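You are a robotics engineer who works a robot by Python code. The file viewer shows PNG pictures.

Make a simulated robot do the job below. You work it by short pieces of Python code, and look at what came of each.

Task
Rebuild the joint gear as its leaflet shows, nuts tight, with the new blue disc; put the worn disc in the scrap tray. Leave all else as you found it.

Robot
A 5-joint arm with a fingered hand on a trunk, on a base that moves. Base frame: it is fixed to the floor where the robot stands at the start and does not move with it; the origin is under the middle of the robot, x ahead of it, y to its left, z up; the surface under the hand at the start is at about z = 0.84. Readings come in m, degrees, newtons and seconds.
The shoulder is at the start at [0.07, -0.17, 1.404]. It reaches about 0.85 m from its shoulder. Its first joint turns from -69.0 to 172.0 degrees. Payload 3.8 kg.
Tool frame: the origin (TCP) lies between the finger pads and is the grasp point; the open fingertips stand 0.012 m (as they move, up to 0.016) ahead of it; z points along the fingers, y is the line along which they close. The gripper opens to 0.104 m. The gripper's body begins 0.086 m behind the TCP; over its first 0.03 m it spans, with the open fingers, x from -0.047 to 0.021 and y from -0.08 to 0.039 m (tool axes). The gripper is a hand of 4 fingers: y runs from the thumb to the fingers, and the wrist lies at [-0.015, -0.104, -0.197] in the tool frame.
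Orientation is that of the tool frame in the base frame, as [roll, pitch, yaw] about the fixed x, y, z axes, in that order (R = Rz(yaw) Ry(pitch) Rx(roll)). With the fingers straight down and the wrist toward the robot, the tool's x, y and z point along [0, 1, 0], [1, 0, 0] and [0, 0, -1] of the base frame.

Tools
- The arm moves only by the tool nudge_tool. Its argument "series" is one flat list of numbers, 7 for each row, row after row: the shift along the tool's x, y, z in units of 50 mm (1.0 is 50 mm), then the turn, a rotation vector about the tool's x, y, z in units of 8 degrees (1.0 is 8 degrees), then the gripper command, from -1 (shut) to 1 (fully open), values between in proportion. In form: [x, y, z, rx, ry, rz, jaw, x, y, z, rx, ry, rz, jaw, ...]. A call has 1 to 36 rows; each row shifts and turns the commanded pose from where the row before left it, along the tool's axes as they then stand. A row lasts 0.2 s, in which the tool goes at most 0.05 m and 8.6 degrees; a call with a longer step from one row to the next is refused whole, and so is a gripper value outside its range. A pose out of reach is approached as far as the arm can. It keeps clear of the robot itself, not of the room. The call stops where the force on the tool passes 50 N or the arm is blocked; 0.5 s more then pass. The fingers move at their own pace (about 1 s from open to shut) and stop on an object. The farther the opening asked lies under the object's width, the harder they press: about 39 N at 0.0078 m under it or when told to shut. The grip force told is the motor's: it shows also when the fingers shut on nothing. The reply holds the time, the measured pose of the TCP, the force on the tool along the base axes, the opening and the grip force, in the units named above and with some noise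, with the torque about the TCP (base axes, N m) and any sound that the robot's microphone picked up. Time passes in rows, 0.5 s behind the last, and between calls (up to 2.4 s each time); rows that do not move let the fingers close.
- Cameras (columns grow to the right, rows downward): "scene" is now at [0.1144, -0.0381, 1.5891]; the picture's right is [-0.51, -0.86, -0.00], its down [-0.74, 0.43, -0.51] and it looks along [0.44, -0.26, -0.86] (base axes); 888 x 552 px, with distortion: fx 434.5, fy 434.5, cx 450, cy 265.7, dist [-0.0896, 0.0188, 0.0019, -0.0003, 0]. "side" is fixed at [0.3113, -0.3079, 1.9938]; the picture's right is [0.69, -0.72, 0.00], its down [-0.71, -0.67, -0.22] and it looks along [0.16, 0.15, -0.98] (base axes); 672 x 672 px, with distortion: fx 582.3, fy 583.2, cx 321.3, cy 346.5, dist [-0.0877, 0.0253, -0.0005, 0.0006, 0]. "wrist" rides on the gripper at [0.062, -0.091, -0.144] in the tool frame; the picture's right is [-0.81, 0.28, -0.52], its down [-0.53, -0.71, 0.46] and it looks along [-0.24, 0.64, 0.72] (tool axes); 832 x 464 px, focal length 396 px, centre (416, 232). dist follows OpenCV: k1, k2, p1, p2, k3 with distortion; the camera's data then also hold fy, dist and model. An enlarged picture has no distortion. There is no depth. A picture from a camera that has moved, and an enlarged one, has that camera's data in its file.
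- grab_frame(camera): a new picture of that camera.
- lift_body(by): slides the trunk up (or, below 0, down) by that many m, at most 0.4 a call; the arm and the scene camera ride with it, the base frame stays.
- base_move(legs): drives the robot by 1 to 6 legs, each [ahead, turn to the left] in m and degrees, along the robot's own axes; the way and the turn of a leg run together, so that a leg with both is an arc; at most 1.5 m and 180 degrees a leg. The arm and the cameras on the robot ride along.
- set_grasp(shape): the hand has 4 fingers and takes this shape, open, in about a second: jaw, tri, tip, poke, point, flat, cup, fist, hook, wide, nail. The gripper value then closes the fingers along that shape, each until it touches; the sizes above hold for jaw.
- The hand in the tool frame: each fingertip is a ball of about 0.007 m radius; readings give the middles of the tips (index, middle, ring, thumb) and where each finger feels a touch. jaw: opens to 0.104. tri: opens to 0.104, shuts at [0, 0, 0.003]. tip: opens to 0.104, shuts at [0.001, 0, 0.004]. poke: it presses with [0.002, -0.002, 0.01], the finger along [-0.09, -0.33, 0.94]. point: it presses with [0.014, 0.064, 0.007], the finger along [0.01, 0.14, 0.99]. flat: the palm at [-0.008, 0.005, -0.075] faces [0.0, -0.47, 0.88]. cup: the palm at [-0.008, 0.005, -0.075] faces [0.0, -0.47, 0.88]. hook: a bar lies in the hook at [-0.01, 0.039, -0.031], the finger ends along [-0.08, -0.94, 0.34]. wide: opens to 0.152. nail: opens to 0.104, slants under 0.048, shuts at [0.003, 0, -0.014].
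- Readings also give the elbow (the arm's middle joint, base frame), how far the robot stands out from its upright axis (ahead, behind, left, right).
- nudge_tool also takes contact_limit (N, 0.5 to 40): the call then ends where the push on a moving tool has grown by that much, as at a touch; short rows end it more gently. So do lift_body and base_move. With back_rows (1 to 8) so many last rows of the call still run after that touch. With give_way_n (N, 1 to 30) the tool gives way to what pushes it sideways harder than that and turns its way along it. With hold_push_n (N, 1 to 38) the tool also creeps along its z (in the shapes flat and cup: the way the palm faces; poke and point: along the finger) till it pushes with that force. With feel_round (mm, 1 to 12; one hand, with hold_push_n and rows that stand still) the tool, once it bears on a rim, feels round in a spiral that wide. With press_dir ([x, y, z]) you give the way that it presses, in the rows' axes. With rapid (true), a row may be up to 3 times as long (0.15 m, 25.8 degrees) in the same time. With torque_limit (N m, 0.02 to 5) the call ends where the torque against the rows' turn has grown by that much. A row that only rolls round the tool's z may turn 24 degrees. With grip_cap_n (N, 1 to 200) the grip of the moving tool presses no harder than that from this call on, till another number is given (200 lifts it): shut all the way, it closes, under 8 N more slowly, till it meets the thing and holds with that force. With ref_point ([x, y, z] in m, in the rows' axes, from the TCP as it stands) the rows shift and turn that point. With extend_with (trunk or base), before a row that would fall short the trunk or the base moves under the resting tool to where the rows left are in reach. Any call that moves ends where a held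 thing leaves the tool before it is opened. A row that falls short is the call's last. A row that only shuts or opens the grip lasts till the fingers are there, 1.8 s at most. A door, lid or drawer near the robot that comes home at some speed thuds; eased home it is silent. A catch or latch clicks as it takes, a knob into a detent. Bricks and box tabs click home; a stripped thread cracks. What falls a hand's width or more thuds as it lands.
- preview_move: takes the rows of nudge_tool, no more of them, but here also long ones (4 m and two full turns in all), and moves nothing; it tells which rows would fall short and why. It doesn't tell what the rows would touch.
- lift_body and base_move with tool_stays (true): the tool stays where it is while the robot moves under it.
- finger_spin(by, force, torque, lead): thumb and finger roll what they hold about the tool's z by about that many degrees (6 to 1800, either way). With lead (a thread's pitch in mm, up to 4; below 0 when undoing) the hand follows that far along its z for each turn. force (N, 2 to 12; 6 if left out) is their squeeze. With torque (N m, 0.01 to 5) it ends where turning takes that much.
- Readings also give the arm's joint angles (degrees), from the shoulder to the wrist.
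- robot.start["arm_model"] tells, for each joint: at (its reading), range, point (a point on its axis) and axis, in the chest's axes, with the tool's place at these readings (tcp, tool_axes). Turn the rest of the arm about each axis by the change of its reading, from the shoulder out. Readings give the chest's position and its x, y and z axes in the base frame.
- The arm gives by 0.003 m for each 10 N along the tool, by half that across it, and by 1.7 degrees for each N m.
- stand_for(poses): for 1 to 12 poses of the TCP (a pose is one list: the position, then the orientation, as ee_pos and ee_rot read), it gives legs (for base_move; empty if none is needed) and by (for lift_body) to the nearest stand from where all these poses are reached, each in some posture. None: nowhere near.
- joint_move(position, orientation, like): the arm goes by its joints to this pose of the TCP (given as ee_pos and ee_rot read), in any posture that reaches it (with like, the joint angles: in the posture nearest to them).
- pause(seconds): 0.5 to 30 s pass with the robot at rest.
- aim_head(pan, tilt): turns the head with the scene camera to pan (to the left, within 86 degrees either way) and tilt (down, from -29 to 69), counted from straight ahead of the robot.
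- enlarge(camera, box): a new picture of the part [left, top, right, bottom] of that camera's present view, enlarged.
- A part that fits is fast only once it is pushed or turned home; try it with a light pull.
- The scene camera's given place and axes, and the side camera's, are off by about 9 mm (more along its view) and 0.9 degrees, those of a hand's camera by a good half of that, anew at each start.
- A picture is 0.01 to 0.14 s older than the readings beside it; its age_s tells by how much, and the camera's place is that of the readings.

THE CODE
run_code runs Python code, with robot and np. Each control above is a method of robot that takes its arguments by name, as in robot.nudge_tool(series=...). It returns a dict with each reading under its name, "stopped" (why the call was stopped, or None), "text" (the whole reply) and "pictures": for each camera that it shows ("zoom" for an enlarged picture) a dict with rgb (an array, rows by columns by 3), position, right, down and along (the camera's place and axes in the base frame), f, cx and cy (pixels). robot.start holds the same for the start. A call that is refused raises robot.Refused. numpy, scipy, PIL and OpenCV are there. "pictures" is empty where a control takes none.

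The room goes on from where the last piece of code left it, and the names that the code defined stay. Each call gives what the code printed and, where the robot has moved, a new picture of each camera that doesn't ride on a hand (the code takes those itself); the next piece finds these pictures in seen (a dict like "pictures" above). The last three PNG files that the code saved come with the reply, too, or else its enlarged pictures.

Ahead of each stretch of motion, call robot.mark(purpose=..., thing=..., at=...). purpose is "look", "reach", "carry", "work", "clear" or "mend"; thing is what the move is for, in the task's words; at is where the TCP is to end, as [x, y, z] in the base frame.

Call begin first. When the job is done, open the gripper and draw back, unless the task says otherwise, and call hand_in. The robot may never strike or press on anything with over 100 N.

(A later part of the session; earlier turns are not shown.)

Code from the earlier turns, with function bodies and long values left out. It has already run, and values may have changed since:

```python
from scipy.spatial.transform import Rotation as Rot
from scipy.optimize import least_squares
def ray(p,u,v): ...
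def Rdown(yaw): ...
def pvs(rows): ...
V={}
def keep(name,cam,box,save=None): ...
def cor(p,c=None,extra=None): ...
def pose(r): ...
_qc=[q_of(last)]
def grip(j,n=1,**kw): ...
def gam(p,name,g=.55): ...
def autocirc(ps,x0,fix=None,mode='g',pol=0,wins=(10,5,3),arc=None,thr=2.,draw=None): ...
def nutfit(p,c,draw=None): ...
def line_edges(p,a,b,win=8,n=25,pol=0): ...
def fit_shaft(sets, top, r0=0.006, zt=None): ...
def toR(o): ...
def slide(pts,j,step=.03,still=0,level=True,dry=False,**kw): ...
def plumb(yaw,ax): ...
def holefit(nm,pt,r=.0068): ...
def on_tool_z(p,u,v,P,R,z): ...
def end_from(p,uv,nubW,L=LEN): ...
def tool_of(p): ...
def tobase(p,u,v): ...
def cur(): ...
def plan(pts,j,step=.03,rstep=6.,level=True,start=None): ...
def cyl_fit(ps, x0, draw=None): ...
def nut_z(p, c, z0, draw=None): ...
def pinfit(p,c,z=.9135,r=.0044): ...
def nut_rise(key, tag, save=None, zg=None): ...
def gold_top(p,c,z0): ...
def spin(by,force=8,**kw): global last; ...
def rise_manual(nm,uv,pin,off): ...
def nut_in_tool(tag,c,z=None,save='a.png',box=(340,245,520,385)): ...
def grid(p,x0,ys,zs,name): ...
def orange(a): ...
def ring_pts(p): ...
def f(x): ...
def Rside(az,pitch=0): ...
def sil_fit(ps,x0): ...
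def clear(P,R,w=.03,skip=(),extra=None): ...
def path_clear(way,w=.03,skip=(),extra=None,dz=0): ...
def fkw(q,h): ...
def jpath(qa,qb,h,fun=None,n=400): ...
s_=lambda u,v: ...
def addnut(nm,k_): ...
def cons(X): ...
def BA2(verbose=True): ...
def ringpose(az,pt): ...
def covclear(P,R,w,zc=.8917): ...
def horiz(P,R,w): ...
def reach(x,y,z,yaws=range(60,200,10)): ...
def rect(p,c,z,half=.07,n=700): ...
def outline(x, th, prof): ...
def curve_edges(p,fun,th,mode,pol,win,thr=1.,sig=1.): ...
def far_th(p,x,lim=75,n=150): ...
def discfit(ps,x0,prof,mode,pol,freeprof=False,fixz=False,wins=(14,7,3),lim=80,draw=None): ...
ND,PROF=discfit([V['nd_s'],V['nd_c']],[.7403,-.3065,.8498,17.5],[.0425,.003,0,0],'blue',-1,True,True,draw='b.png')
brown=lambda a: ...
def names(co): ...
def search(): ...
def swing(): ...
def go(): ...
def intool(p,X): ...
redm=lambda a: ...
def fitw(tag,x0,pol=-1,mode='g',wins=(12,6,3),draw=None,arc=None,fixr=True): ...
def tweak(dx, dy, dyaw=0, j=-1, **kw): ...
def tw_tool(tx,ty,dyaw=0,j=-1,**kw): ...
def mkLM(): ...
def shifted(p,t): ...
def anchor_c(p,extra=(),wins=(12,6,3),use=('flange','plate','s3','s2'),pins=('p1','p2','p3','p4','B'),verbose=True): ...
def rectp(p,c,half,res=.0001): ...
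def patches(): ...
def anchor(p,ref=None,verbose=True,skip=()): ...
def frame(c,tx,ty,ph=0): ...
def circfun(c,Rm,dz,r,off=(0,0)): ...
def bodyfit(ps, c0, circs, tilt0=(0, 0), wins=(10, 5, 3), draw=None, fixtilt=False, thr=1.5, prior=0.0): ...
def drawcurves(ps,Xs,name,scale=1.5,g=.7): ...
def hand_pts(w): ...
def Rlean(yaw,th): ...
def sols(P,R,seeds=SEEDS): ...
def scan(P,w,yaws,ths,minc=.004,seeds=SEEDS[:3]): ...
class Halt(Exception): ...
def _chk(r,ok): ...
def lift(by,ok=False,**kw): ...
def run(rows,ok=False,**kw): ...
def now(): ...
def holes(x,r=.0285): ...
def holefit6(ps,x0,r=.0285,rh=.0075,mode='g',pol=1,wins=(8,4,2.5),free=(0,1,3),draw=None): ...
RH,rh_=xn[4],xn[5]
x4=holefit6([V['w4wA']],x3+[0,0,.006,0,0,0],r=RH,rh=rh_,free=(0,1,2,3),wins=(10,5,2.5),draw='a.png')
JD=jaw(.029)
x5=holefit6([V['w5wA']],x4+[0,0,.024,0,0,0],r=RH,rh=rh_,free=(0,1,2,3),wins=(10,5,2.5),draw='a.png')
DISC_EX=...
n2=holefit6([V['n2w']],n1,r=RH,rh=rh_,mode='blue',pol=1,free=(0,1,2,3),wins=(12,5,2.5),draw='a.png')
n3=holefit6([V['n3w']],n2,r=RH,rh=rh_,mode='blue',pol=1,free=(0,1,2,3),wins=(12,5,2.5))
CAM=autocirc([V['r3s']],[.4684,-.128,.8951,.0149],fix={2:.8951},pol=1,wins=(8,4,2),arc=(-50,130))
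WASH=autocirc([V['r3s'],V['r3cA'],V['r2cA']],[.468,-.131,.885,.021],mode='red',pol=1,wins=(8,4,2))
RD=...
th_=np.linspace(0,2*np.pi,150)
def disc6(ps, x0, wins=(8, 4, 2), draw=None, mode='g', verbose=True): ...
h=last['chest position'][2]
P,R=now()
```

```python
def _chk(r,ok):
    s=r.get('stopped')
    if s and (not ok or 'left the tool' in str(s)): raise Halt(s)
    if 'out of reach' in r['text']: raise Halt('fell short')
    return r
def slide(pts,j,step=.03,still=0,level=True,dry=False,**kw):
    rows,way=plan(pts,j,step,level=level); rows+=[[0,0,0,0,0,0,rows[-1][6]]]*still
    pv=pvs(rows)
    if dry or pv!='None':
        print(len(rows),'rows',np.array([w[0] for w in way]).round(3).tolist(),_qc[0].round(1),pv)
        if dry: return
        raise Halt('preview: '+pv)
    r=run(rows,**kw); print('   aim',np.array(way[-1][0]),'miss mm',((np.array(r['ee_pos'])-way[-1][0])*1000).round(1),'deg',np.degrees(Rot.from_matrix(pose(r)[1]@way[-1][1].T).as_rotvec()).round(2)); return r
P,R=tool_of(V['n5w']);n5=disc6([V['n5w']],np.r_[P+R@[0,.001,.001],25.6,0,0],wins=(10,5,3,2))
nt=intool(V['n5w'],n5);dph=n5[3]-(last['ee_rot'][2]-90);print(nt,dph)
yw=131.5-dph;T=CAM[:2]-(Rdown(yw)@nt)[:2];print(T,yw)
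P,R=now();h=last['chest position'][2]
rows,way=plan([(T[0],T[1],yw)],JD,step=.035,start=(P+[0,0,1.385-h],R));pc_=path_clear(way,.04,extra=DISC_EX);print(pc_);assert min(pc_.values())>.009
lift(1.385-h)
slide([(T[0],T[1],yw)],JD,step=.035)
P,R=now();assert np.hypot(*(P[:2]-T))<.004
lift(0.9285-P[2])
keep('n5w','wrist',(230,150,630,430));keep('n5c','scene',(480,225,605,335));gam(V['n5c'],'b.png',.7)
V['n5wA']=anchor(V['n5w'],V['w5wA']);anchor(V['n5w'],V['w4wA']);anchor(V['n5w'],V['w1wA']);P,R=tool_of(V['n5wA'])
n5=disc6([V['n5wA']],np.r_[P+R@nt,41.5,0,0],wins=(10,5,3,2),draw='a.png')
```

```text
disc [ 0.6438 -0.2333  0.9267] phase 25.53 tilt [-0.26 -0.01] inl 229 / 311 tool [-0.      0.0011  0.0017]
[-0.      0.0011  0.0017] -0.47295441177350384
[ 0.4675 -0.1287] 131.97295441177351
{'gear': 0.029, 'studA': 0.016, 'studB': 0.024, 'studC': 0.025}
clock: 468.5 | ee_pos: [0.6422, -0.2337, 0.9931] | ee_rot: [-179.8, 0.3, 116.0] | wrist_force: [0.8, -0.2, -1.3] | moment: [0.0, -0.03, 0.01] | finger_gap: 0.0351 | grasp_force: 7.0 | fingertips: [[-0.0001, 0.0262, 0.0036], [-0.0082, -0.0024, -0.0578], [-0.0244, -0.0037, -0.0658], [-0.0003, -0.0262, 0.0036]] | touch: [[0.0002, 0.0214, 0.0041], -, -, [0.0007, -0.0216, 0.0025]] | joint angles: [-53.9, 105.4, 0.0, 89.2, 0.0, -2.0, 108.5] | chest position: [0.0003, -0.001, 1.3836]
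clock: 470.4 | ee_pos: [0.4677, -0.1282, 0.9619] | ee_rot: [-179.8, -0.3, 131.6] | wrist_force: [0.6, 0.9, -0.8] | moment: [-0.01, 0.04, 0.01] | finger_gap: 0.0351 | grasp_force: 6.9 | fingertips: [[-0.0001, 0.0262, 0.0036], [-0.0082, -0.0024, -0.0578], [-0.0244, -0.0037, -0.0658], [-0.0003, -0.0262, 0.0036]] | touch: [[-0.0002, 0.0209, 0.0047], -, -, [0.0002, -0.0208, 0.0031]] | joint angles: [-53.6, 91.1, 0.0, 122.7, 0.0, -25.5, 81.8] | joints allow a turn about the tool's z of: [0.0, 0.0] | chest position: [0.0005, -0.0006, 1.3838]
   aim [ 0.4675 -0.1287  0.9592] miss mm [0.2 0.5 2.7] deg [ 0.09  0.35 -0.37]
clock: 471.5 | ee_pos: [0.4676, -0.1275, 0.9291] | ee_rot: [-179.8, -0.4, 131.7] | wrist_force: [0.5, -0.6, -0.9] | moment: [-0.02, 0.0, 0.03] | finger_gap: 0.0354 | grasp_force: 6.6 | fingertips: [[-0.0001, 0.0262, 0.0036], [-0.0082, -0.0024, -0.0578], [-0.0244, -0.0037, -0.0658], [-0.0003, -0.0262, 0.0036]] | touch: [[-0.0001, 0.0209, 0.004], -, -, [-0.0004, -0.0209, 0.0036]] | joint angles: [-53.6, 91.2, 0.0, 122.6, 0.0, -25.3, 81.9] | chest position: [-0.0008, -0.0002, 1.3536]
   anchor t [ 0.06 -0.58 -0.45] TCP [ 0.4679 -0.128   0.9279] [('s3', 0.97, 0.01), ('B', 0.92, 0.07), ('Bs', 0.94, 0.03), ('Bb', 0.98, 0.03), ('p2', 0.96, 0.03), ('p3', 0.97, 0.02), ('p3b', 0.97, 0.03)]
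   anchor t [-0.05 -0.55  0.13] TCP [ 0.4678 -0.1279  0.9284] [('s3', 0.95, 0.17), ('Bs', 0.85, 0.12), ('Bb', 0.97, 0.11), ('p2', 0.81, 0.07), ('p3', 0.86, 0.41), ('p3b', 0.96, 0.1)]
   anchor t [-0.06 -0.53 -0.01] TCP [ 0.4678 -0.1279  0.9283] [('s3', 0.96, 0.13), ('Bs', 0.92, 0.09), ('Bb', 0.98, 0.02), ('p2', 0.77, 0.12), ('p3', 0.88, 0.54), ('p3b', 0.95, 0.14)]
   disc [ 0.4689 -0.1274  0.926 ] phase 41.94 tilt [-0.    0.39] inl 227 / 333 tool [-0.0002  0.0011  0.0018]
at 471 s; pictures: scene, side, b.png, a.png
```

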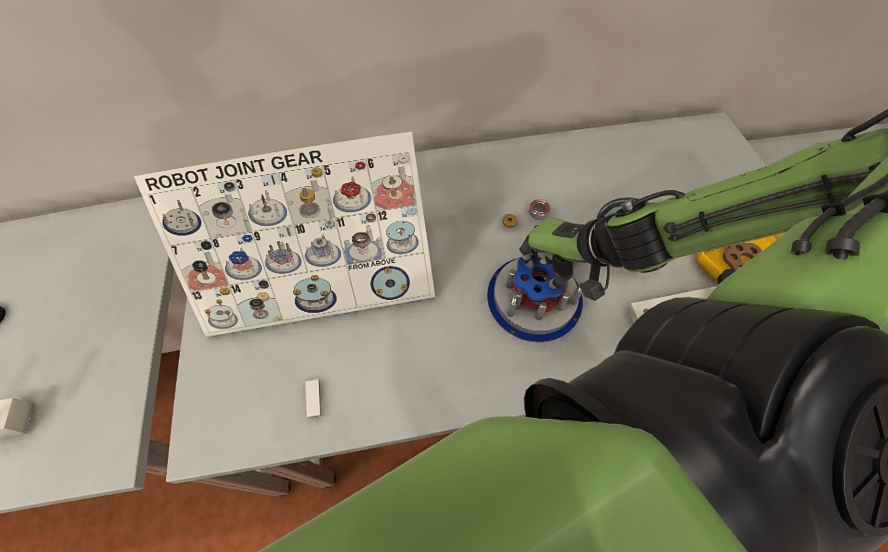

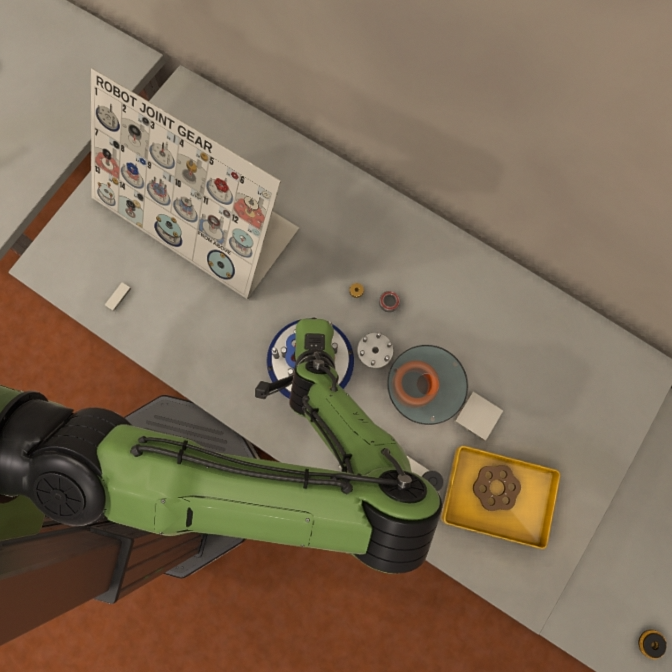

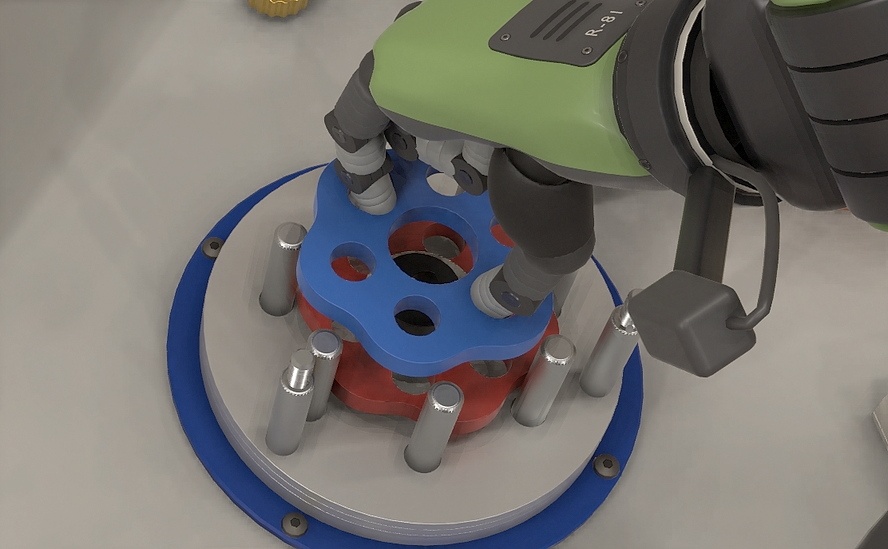

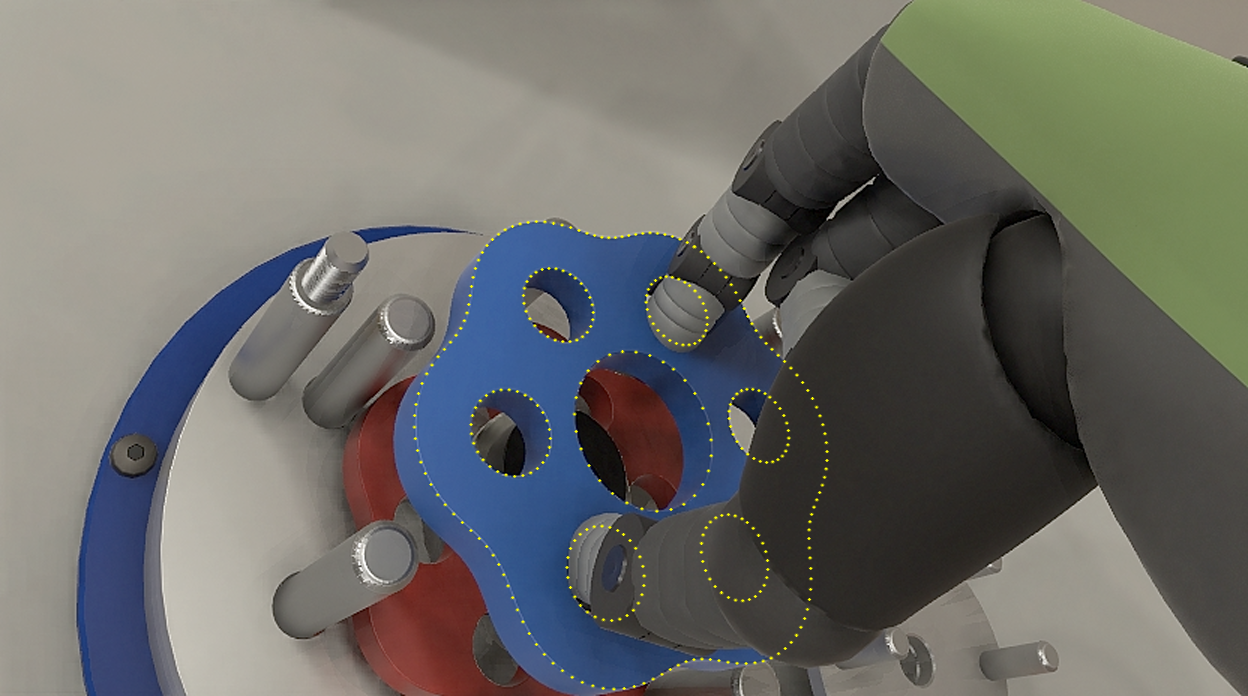

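```python
autocirc([V['w3wA']],CAM,fix={2:.8960},pol=1,wins=(4,2));autocirc([V['w1wA']],CAM,fix={2:.8952},pol=1,wins=(4,2));autocirc([V['w4wA']],CAM,fix={2:.8957},pol=1,wins=(4,2),arc=(-60,80))
def look_disc(tag,ref,x0,draw=None):
    keep(tag,'wrist',(230,150,630,430));V[tag+'A']=anchor(V[tag],V[ref]);P,R=tool_of(V[tag+'A'])
    return disc6([V[tag+'A']],np.r_[P+R@nt,x0[3:]],wins=(8,4,2),draw=draw)
tweak(-.0007,-.0006,-.5,j=JD)
n6=look_disc('n6w','w5wA',n5)
```

```text
circ [ 0.4687 -0.1274  0.896   0.0153] inliers 96 / 119
   circ [ 0.4682 -0.1279  0.8952  0.0153] inliers 100 / 108
   circ [ 0.4688 -0.1279  0.8957  0.0148] inliers 119 / 120
   tweak dz mm -0.46
clock: 472.2 | ee_pos: [0.4667, -0.1294, 0.9284] | ee_rot: [-180.0, -0.2, 131.3] | wrist_force: [0.7, 0.2, -1.0] | moment: [0.02, -0.01, -0.01] | finger_gap: 0.0354 | grasp_force: 6.9 | fingertips: [[-0.0001, 0.0262, 0.0036], [-0.0082, -0.0024, -0.0578], [-0.0244, -0.0037, -0.0658], [-0.0003, -0.0262, 0.0036]] | touch: [[0.0002, 0.021, 0.0032], -, -, [0.0, -0.0212, 0.0027]] | joint angles: [-53.5, 90.7, 0.0, 122.9, 0.0, -26.1, 81.6] | joints allow a turn about the tool's z of: [0.0, 0.0] | chest position: [-0.0005, -0.0009, 1.3516]
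   anchor t [ 0.72  0.38 -1.08] TCP [ 0.467  -0.1286  0.9264] [('s3', 0.96, 0.16), ('B', 0.86, 0.06), ('Bs', 0.93, 0.06), ('Bb', 0.98, 0.13), ('p2', 0.95, 0.09), ('p3', 0.96, 0.16), ('p3b', 0.97, 0.03)]
   disc [ 0.468  -0.128   0.9246] phase 41.49 tilt [-0.21  0.05] inl 227 / 334 tool [-0.0002  0.0011  0.0019]
at 472 s; pictures: scene, side, 581_zoom.png
```

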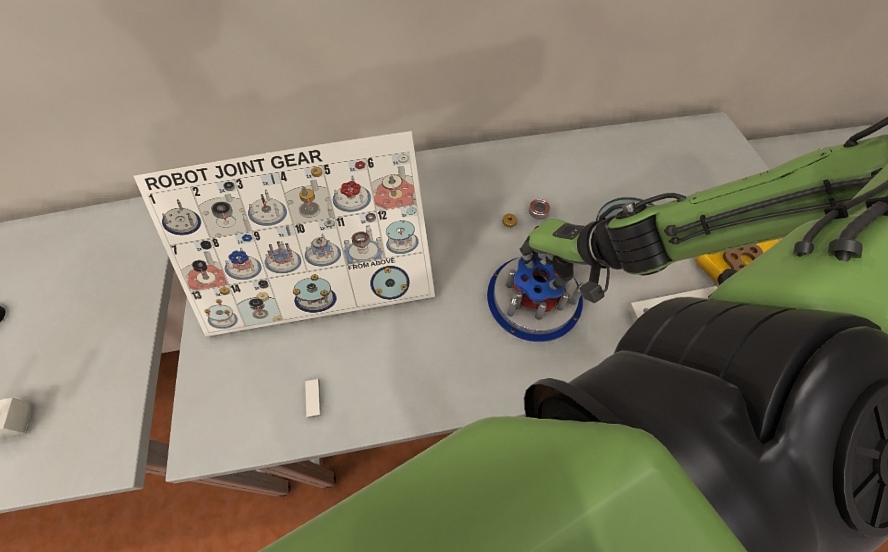

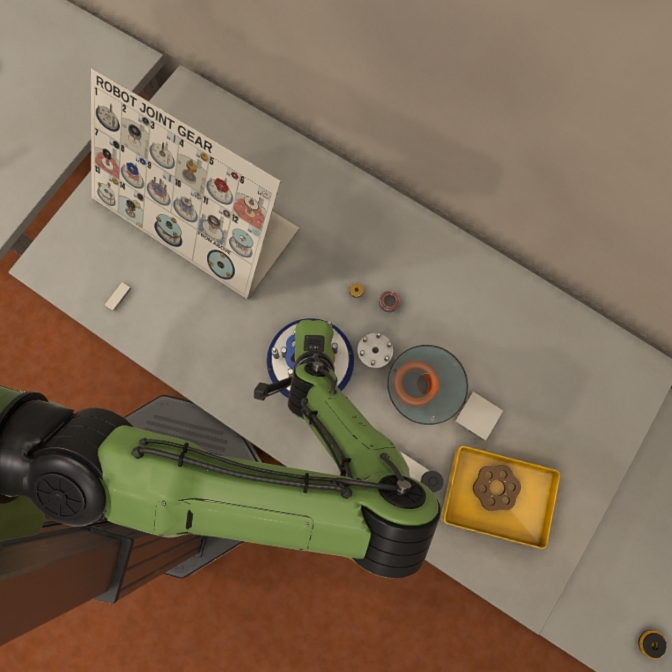

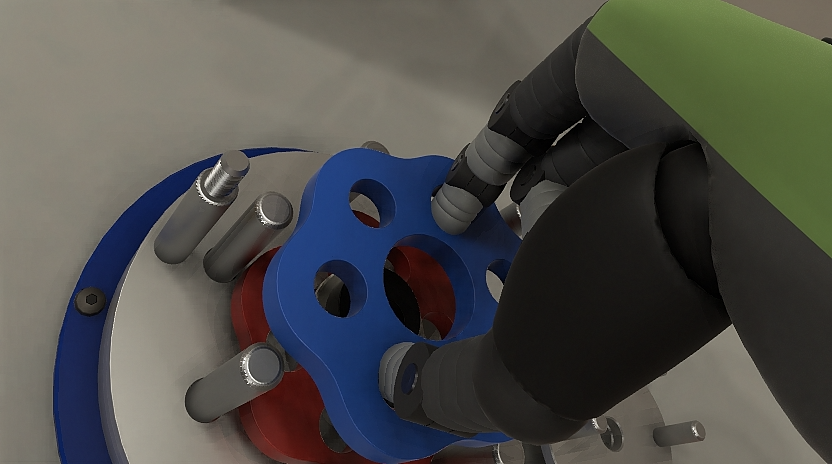

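```python
lift(-0.0165,contact_limit=2.5,ok=True)
n7=look_disc('n7w','w4wA',n6,draw='a.png')
c7=autocirc([V['n7wA']],[.4688,-.1279,.8957,.0148],fix={2:.8957,3:.0148},pol=1,wins=(6,3,2),arc=(-50,70),draw='c.png')
keep('n7c','scene',(500,235,590,310));gam(V['n7c'],'b.png',.7)
```

```text
clock: 473.6 | ee_pos: [0.4671, -0.1285, 0.9124] | ee_rot: [179.9, -0.1, 131.4] | wrist_force: [0.4, 1.0, -1.3] | moment: [0.0, 0.0, 0.01] | finger_gap: 0.0354 | grasp_force: 7.1 | fingertips: [[-0.0001, 0.0262, 0.0036], [-0.0082, -0.0024, -0.0578], [-0.0244, -0.0037, -0.0658], [-0.0003, -0.0262, 0.0036]] | touch: [[-0.0001, 0.0205, 0.0041], -, -, [0.0002, -0.0211, 0.0026]] | joint angles: [-53.5, 90.7, 0.0, 122.9, 0.0, -26.0, 81.7] | chest position: [0.0006, -0.0009, 1.3365]
   anchor t [-0.25 -0.02 -1.71] TCP [ 0.4674 -0.1287  0.9108] [('s3', 0.96, 0.09), ('Bs', 0.9, 0.03), ('Bb', 0.98, 0.04), ('p1', 0.94, 0.03), ('p2', 0.76, 0.05), ('p3', 0.85, 0.05), ('p3b', 0.97, 0.06)]
   disc [ 0.4685 -0.1281  0.9088] phase 41.4 tilt [0.29 0.29] inl 259 / 342 tool [-0.0003  0.0012  0.002 ]
   circ [ 0.4688 -0.1276  0.8957  0.0148] inliers 106 / 119
at 474 s; pictures: scene, side, a.png, c.png, b.png
```

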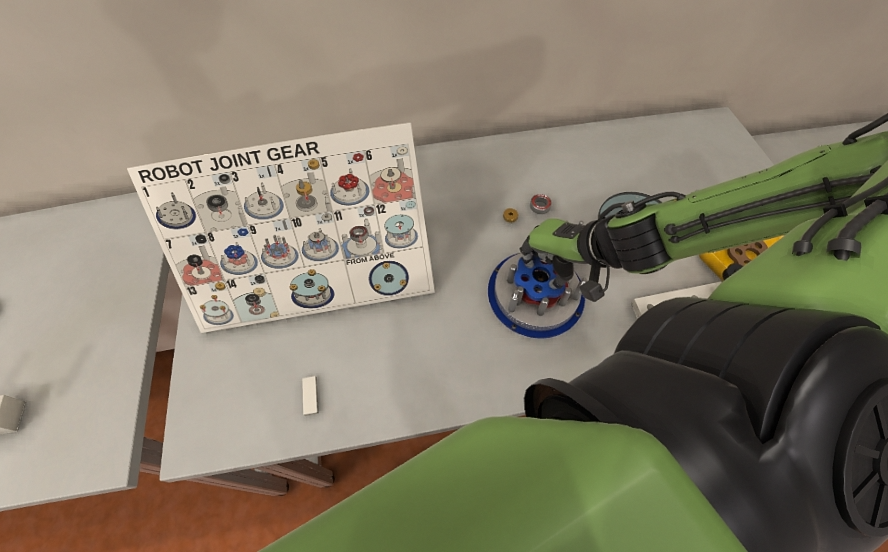

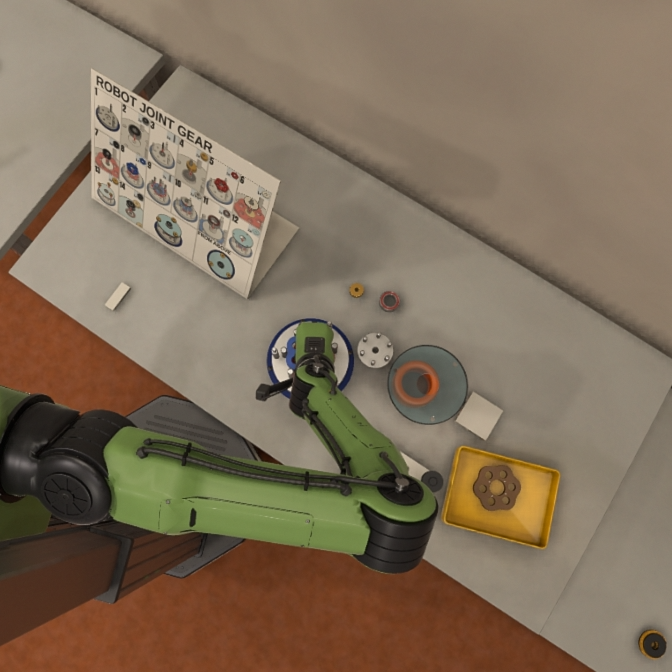

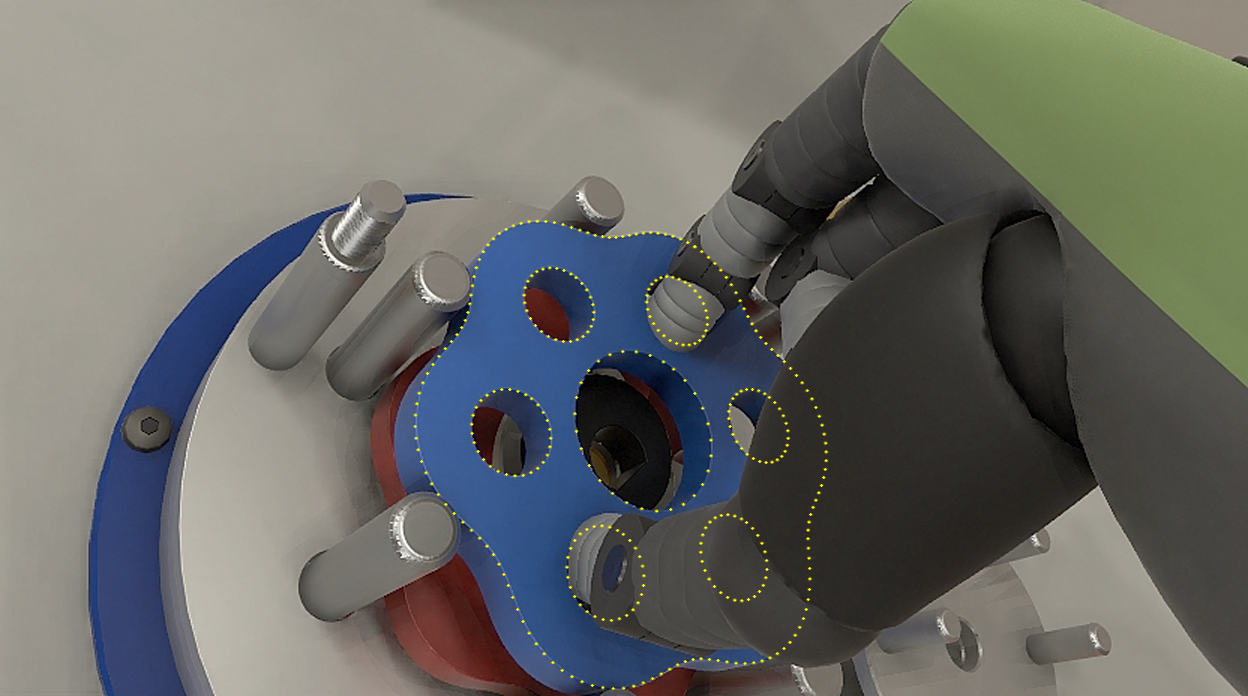

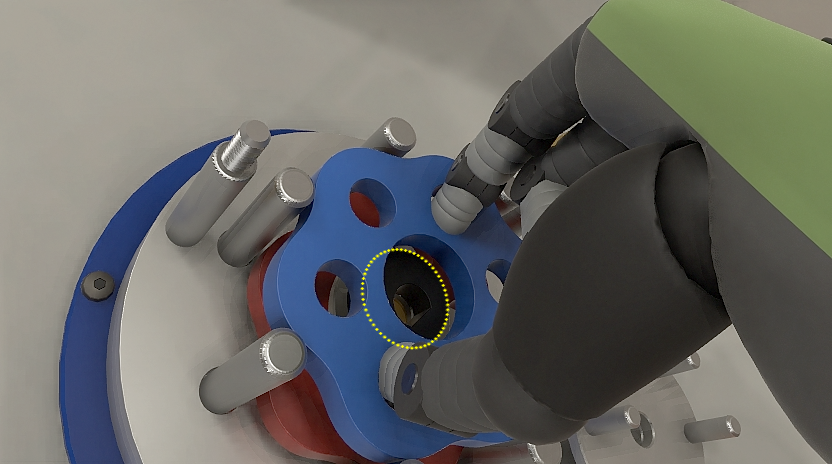

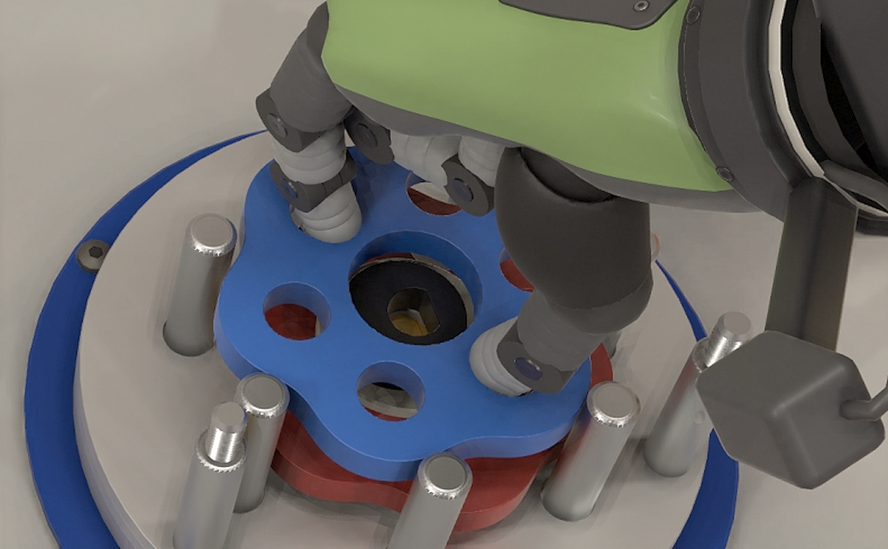

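```python
lift(-0.0145,contact_limit=2.5,ok=True)
n8=look_disc('n8w','w3wA',n7,draw='a.png')
keep('n8c','scene',(500,235,590,310));gam(V['n8c'],'b.png',.7)
```

```text
clock: 474.7 | ee_pos: [0.4685, -0.1295, 0.9087] | ee_rot: [-180.0, -0.1, 131.3] | wrist_force: [0.4, -0.3, -0.3] | moment: [-0.02, 0.0, 0.02] | finger_gap: 0.036 | grasp_force: 7.0 | fingertips: [[-0.0001, 0.0242, 0.004], [-0.0082, -0.0024, -0.0578], [-0.0244, -0.0037, -0.0658], [-0.0013, -0.0268, 0.0026]] | touch: [[0.0, 0.0213, 0.004], -, -, [-0.0001, -0.0207, 0.0027]] | joint angles: [-53.5, 90.5, 0.0, 122.8, 0.0, -25.9, 81.4] | chest position: [0.0012, -0.001, 1.3333] | stopped: the force on the tool changed by as much as was asked; the commanded pose is now the measured one
   anchor t [1.13 0.55 0.83] TCP [ 0.4673 -0.1285  0.9081] [('s3', 0.97, 0.05), ('Bs', 0.87, 0.04), ('Bb', 0.98, 0.04), ('p1', 0.96, 0.12), ('p2', 0.77, 0.06), ('p3', 0.84, 0.87), ('p3b', 0.96, 0.1)]
   disc [ 0.468  -0.1285  0.907 ] phase 41.94 tilt [ 0.53 -1.39] inl 246 / 328 tool [-0.0005  0.0005  0.0011]
at 475 s; pictures: scene, side, a.png, b.png
```

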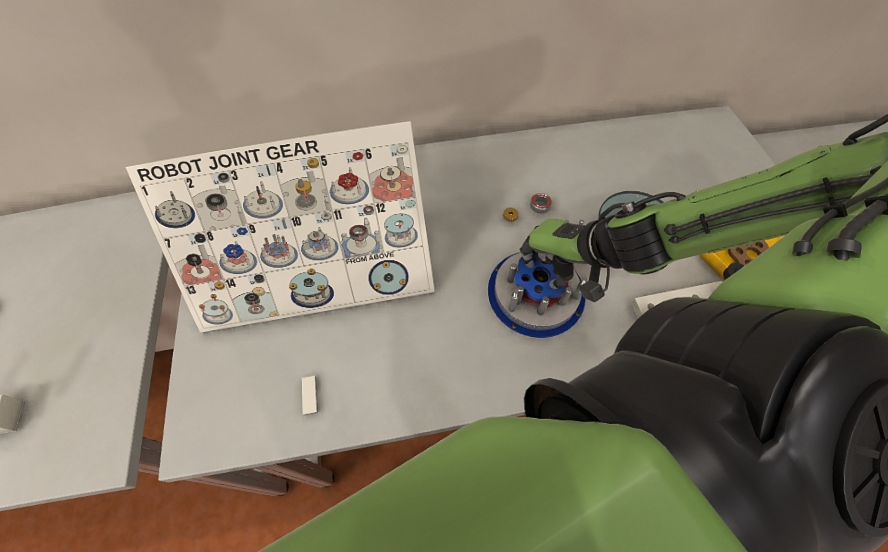

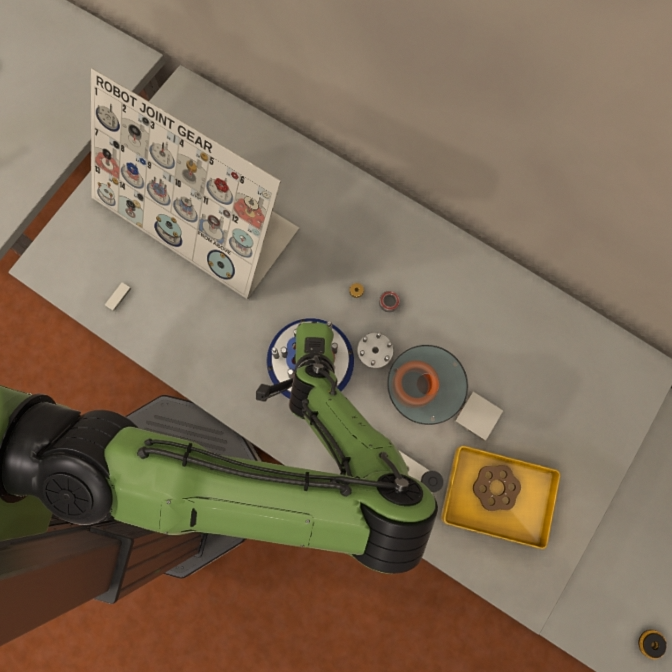

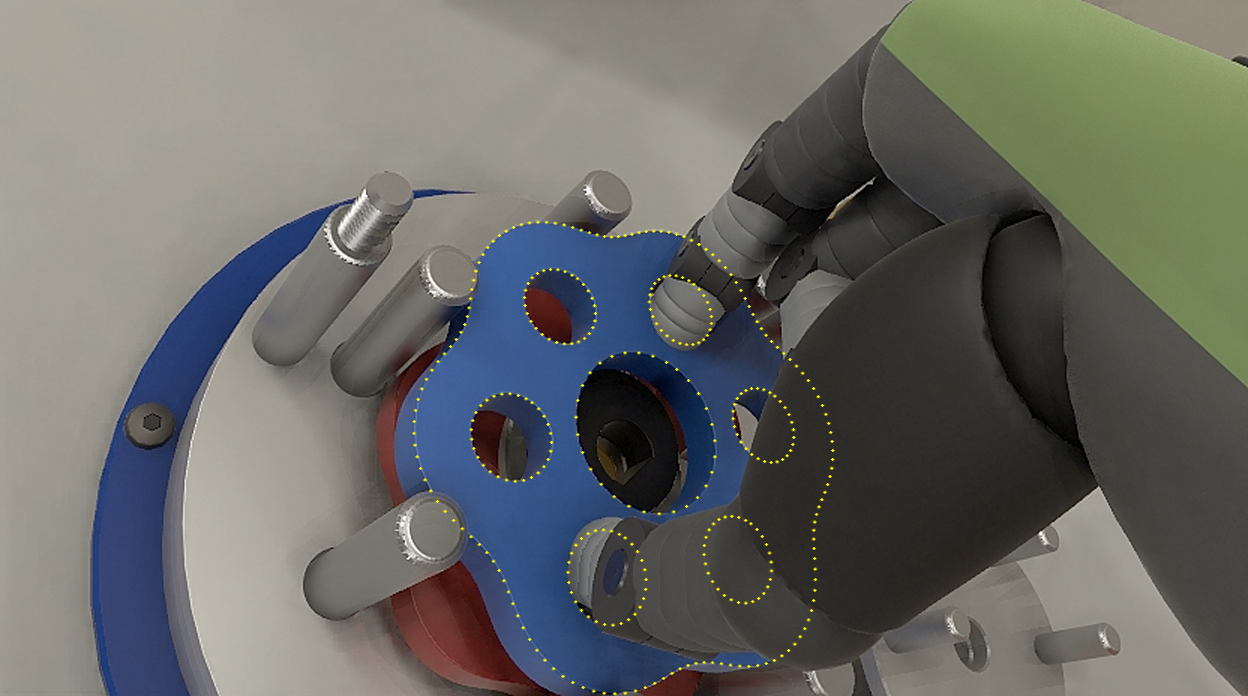

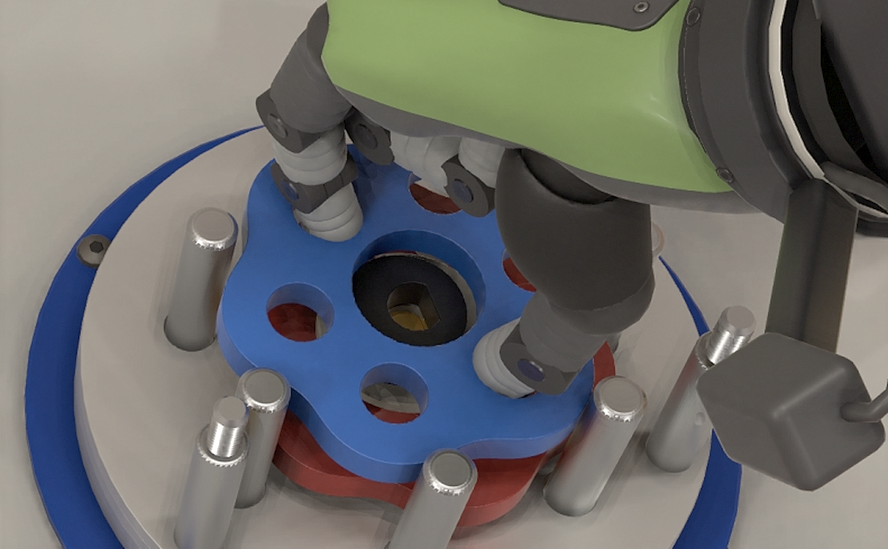

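```python
def rel_cam(tw,tc,x):
    xs=disc6([V[tc]],x,wins=(14,8,4,2));pc=shifted(V[tc],x[:3]-xs[:3]);disc6([pc],x,wins=(3,2))
    c=autocirc([V[tw],pc],[.4688,-.1276,.8957,.0148],fix={3:.0148},pol=1,wins=(6,3,2),arc=(-65,65),draw='a.png')
    a=autocirc([V[tw]],c,fix={2:c[2],3:.0148},pol=1,wins=(3,2),arc=(-65,65));b=autocirc([pc],c,fix={2:c[2],3:.0148},pol=1,wins=(3,2),arc=(-90,50))
    print('cam-disc mm',((c[:3]-x[:3])*1000).round(2));return c
rel_cam('n7wA','n7c',n7);c8=rel_cam('n8wA','n8c',n8)
```

```text
disc [ 0.4672 -0.1282  0.9115] phase 41.31 tilt [0.01 0.69] inl 203 / 320 tool 
   disc [ 0.4681 -0.128   0.9094] phase 41.31 tilt [0.11 0.72] inl 205 / 313 tool 
   circ [ 0.4683 -0.1276  0.8962  0.0148] inliers 210 / 223
   circ [ 0.4684 -0.1277  0.8962  0.0148] inliers 108 / 119
   circ [ 0.4683 -0.1275  0.8962  0.0148] inliers 113 / 114
cam-disc mm [ -0.14   0.48 -12.61]
   disc [ 0.4668 -0.1286  0.9095] phase 41.72 tilt [ 0.47 -0.89] inl 216 / 319 tool 
   disc [ 0.468  -0.1285  0.907 ] phase 41.73 tilt [ 0.49 -0.9 ] inl 217 / 316 tool 
   circ [ 0.4685 -0.1271  0.8959  0.0148] inliers 191 / 212
   circ [ 0.4685 -0.1272  0.8959  0.0148] inliers 112 / 118
   circ [ 0.4685 -0.1269  0.8959  0.0148] inliers 99 / 109
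cam-disc mm [  0.48   1.41 -11.07]
at 475 s; pictures: a.png
```

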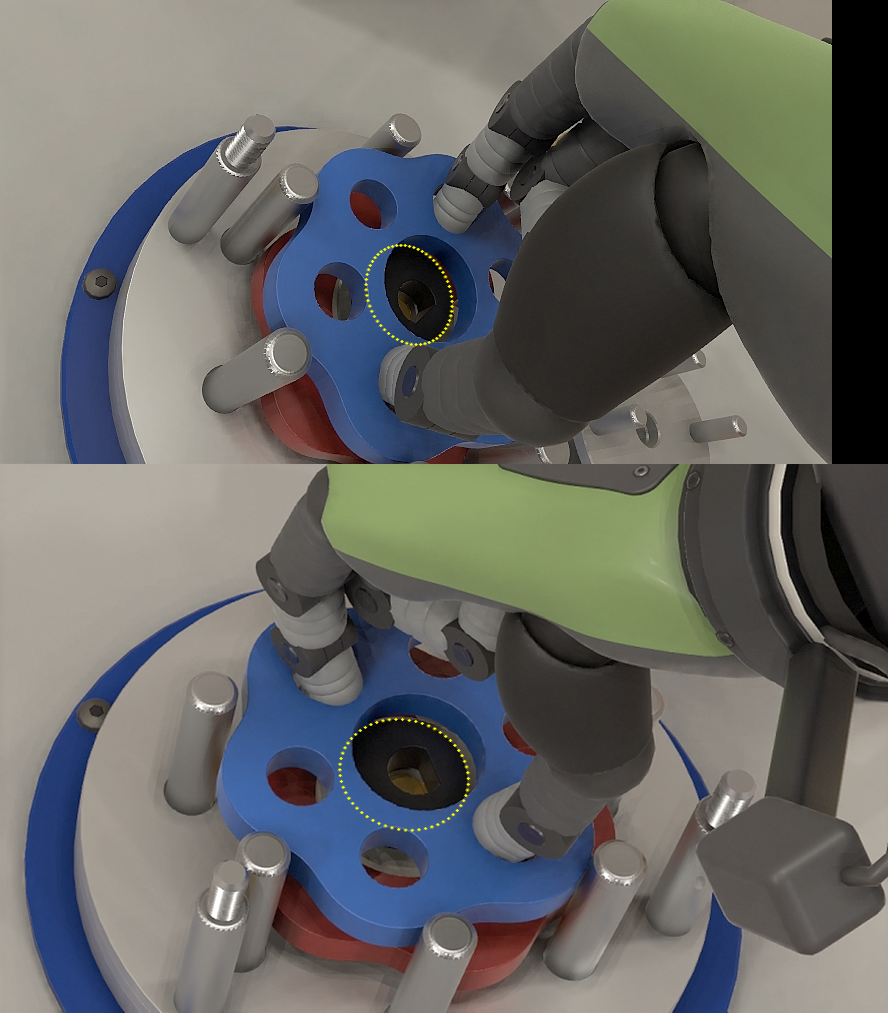

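```python
tweak(.0003,.0011,-.3,j=JD)
n9=look_disc('n9w','w3wA',n8);keep('n9c','scene',(500,235,590,310))
c9=rel_cam('n9wA','n9c',n9)
```

```text
tweak dz mm 1.28
clock: 475.2 | ee_pos: [0.4671, -0.1287, 0.9092] | ee_rot: [-179.9, -0.1, 131.5] | wrist_force: [0.1, 0.4, -0.6] | moment: [0.02, 0.02, 0.02] | finger_gap: 0.036 | grasp_force: 6.5 | fingertips: [[-0.0001, 0.0242, 0.004], [-0.0082, -0.0024, -0.0578], [-0.0244, -0.0037, -0.0658], [-0.0013, -0.0268, 0.0026]] | touch: [[0.0001, 0.0212, 0.0033], -, -, [-0.0001, -0.021, 0.0033]] | joint angles: [-53.5, 90.7, 0.0, 122.9, 0.0, -26.0, 81.6] | joints allow a turn about the tool's z of: [0.0, 0.0] | chest position: [0.0001, -0.0019, 1.3359]
   anchor t [ 1.25 -1.1  -1.44] TCP [ 0.4674 -0.1288  0.908 ] [('s3', 0.97, 0.02), ('Bs', 0.88, 0.04), ('Bb', 0.98, 0.04), ('p1', 0.97, 0.08), ('p2', 0.76, 0.03), ('p3', 0.84, 0.88), ('p3b', 0.97, 0.08)]
   disc [ 0.4681 -0.1288  0.9069] phase 41.97 tilt [ 1.   -0.87] inl 246 / 322 tool [-0.0005  0.0005  0.0011]
   disc [ 0.4676 -0.1289  0.9094] phase 41.78 tilt [ 0.71 -0.84] inl 210 / 325 tool 
   disc [ 0.4681 -0.1288  0.9068] phase 41.8 tilt [ 0.7  -0.89] inl 210 / 323 tool 
   circ [ 0.4678 -0.1272  0.8968  0.0148] inliers 163 / 207
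   circ [ 0.4679 -0.1273  0.8968  0.0148] inliers 84 / 117
   circ [ 0.4678 -0.127   0.8968  0.0148] inliers 100 / 109
cam-disc mm [ -0.29   1.64 -10.13]
at 475 s; pictures: scene, side, a.png
```

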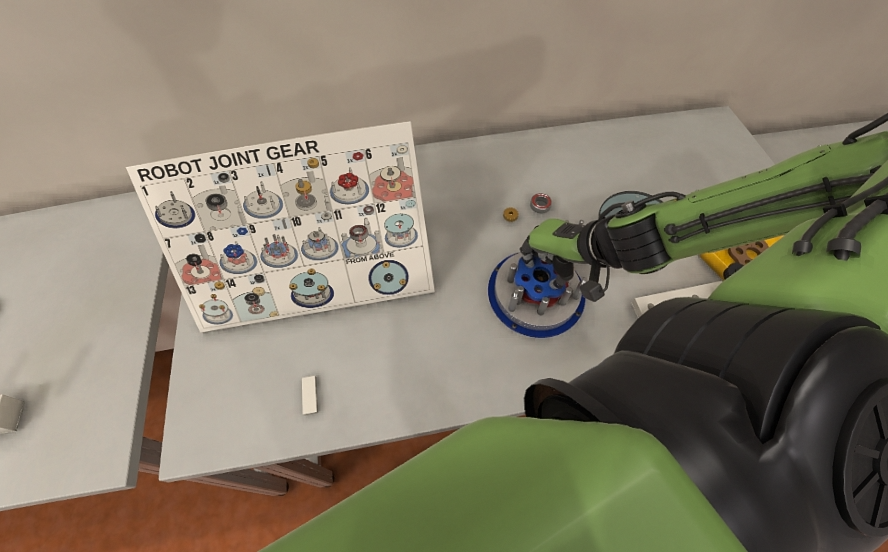

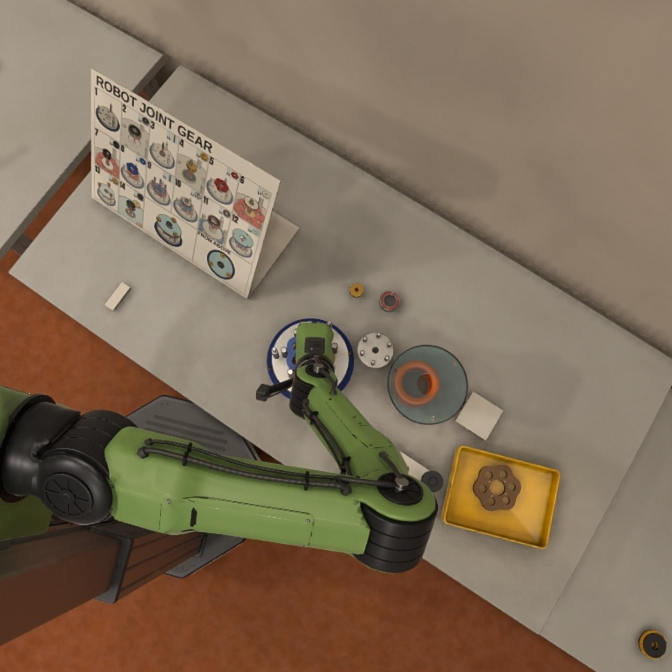

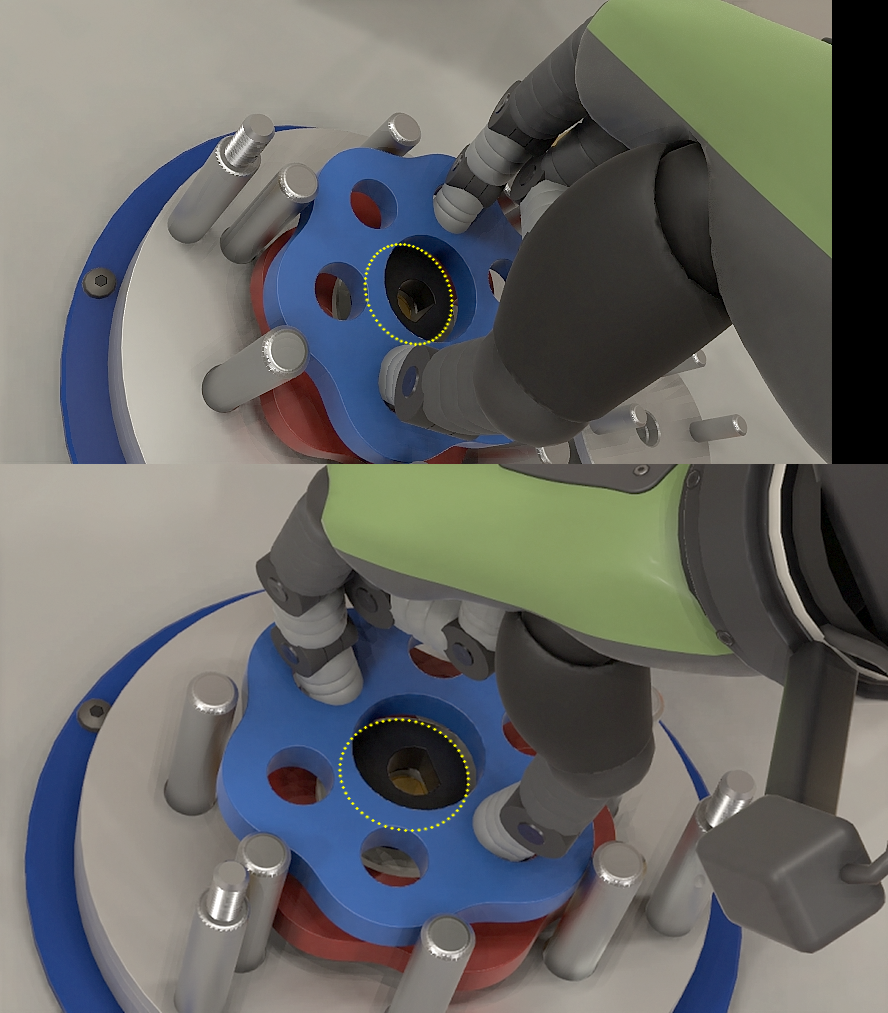

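```python
tweak(.0002,.0014,-.4,j=JD)
n10=look_disc('n10w','w3wA',n9);keep('n10c','scene',(500,235,590,310))
c10=rel_cam('n10wA','n10c',n10)
```

```text
tweak dz mm 1.59
clock: 476.3 | ee_pos: [0.4676, -0.1274, 0.9123] | ee_rot: [180.0, -0.1, 131.0] | wrist_force: [0.0, 0.2, -2.1] | moment: [0.01, 0.0, 0.0] | finger_gap: 0.036 | grasp_force: 7.0 | fingertips: [[-0.0001, 0.0242, 0.004], [-0.0082, -0.0024, -0.0578], [-0.0244, -0.0037, -0.0658], [0.0003, -0.0272, 0.0028]] | touch: [[0.0004, 0.0215, 0.0048], -, -, [0.0009, -0.0216, 0.0025]] | joint angles: [-53.4, 91.0, 0.0, 123.2, 0.0, -26.6, 82.3] | joints allow a turn about the tool's z of: [0.0, 0.0] | chest position: [-0.0001, -0.0019, 1.3358]
   anchor t [ 0.52 -0.39 -0.74] TCP [ 0.4674 -0.1272  0.9107] [('s3', 0.97, 0.06), ('Bs', 0.87, 0.12), ('Bb', 0.98, 0.02), ('p1', 0.92, 0.15), ('p3', 0.84, 0.04), ('p3b', 0.97, 0.06)]
   disc [ 0.468  -0.1268  0.9094] phase 40.37 tilt [ 1.14 -1.01] inl 250 / 331 tool [-0.0001  0.0008  0.0013]
   disc [ 0.4678 -0.1271  0.9104] phase 40.4 tilt [ 0.76 -1.08] inl 215 / 324 tool 
   disc [ 0.4677 -0.1267  0.91  ] phase 40.4 tilt [ 0.79 -0.97] inl 218 / 323 tool 
   circ [ 0.4681 -0.1272  0.8964  0.0148] inliers 201 / 229
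   circ [ 0.4681 -0.1273  0.8964  0.0148] inliers 106 / 118
   circ [ 0.4681 -0.1271  0.8964  0.0148] inliers 111 / 115
cam-disc mm [  0.08  -0.42 -13.  ]
at 476 s; pictures: scene, side, a.png
```

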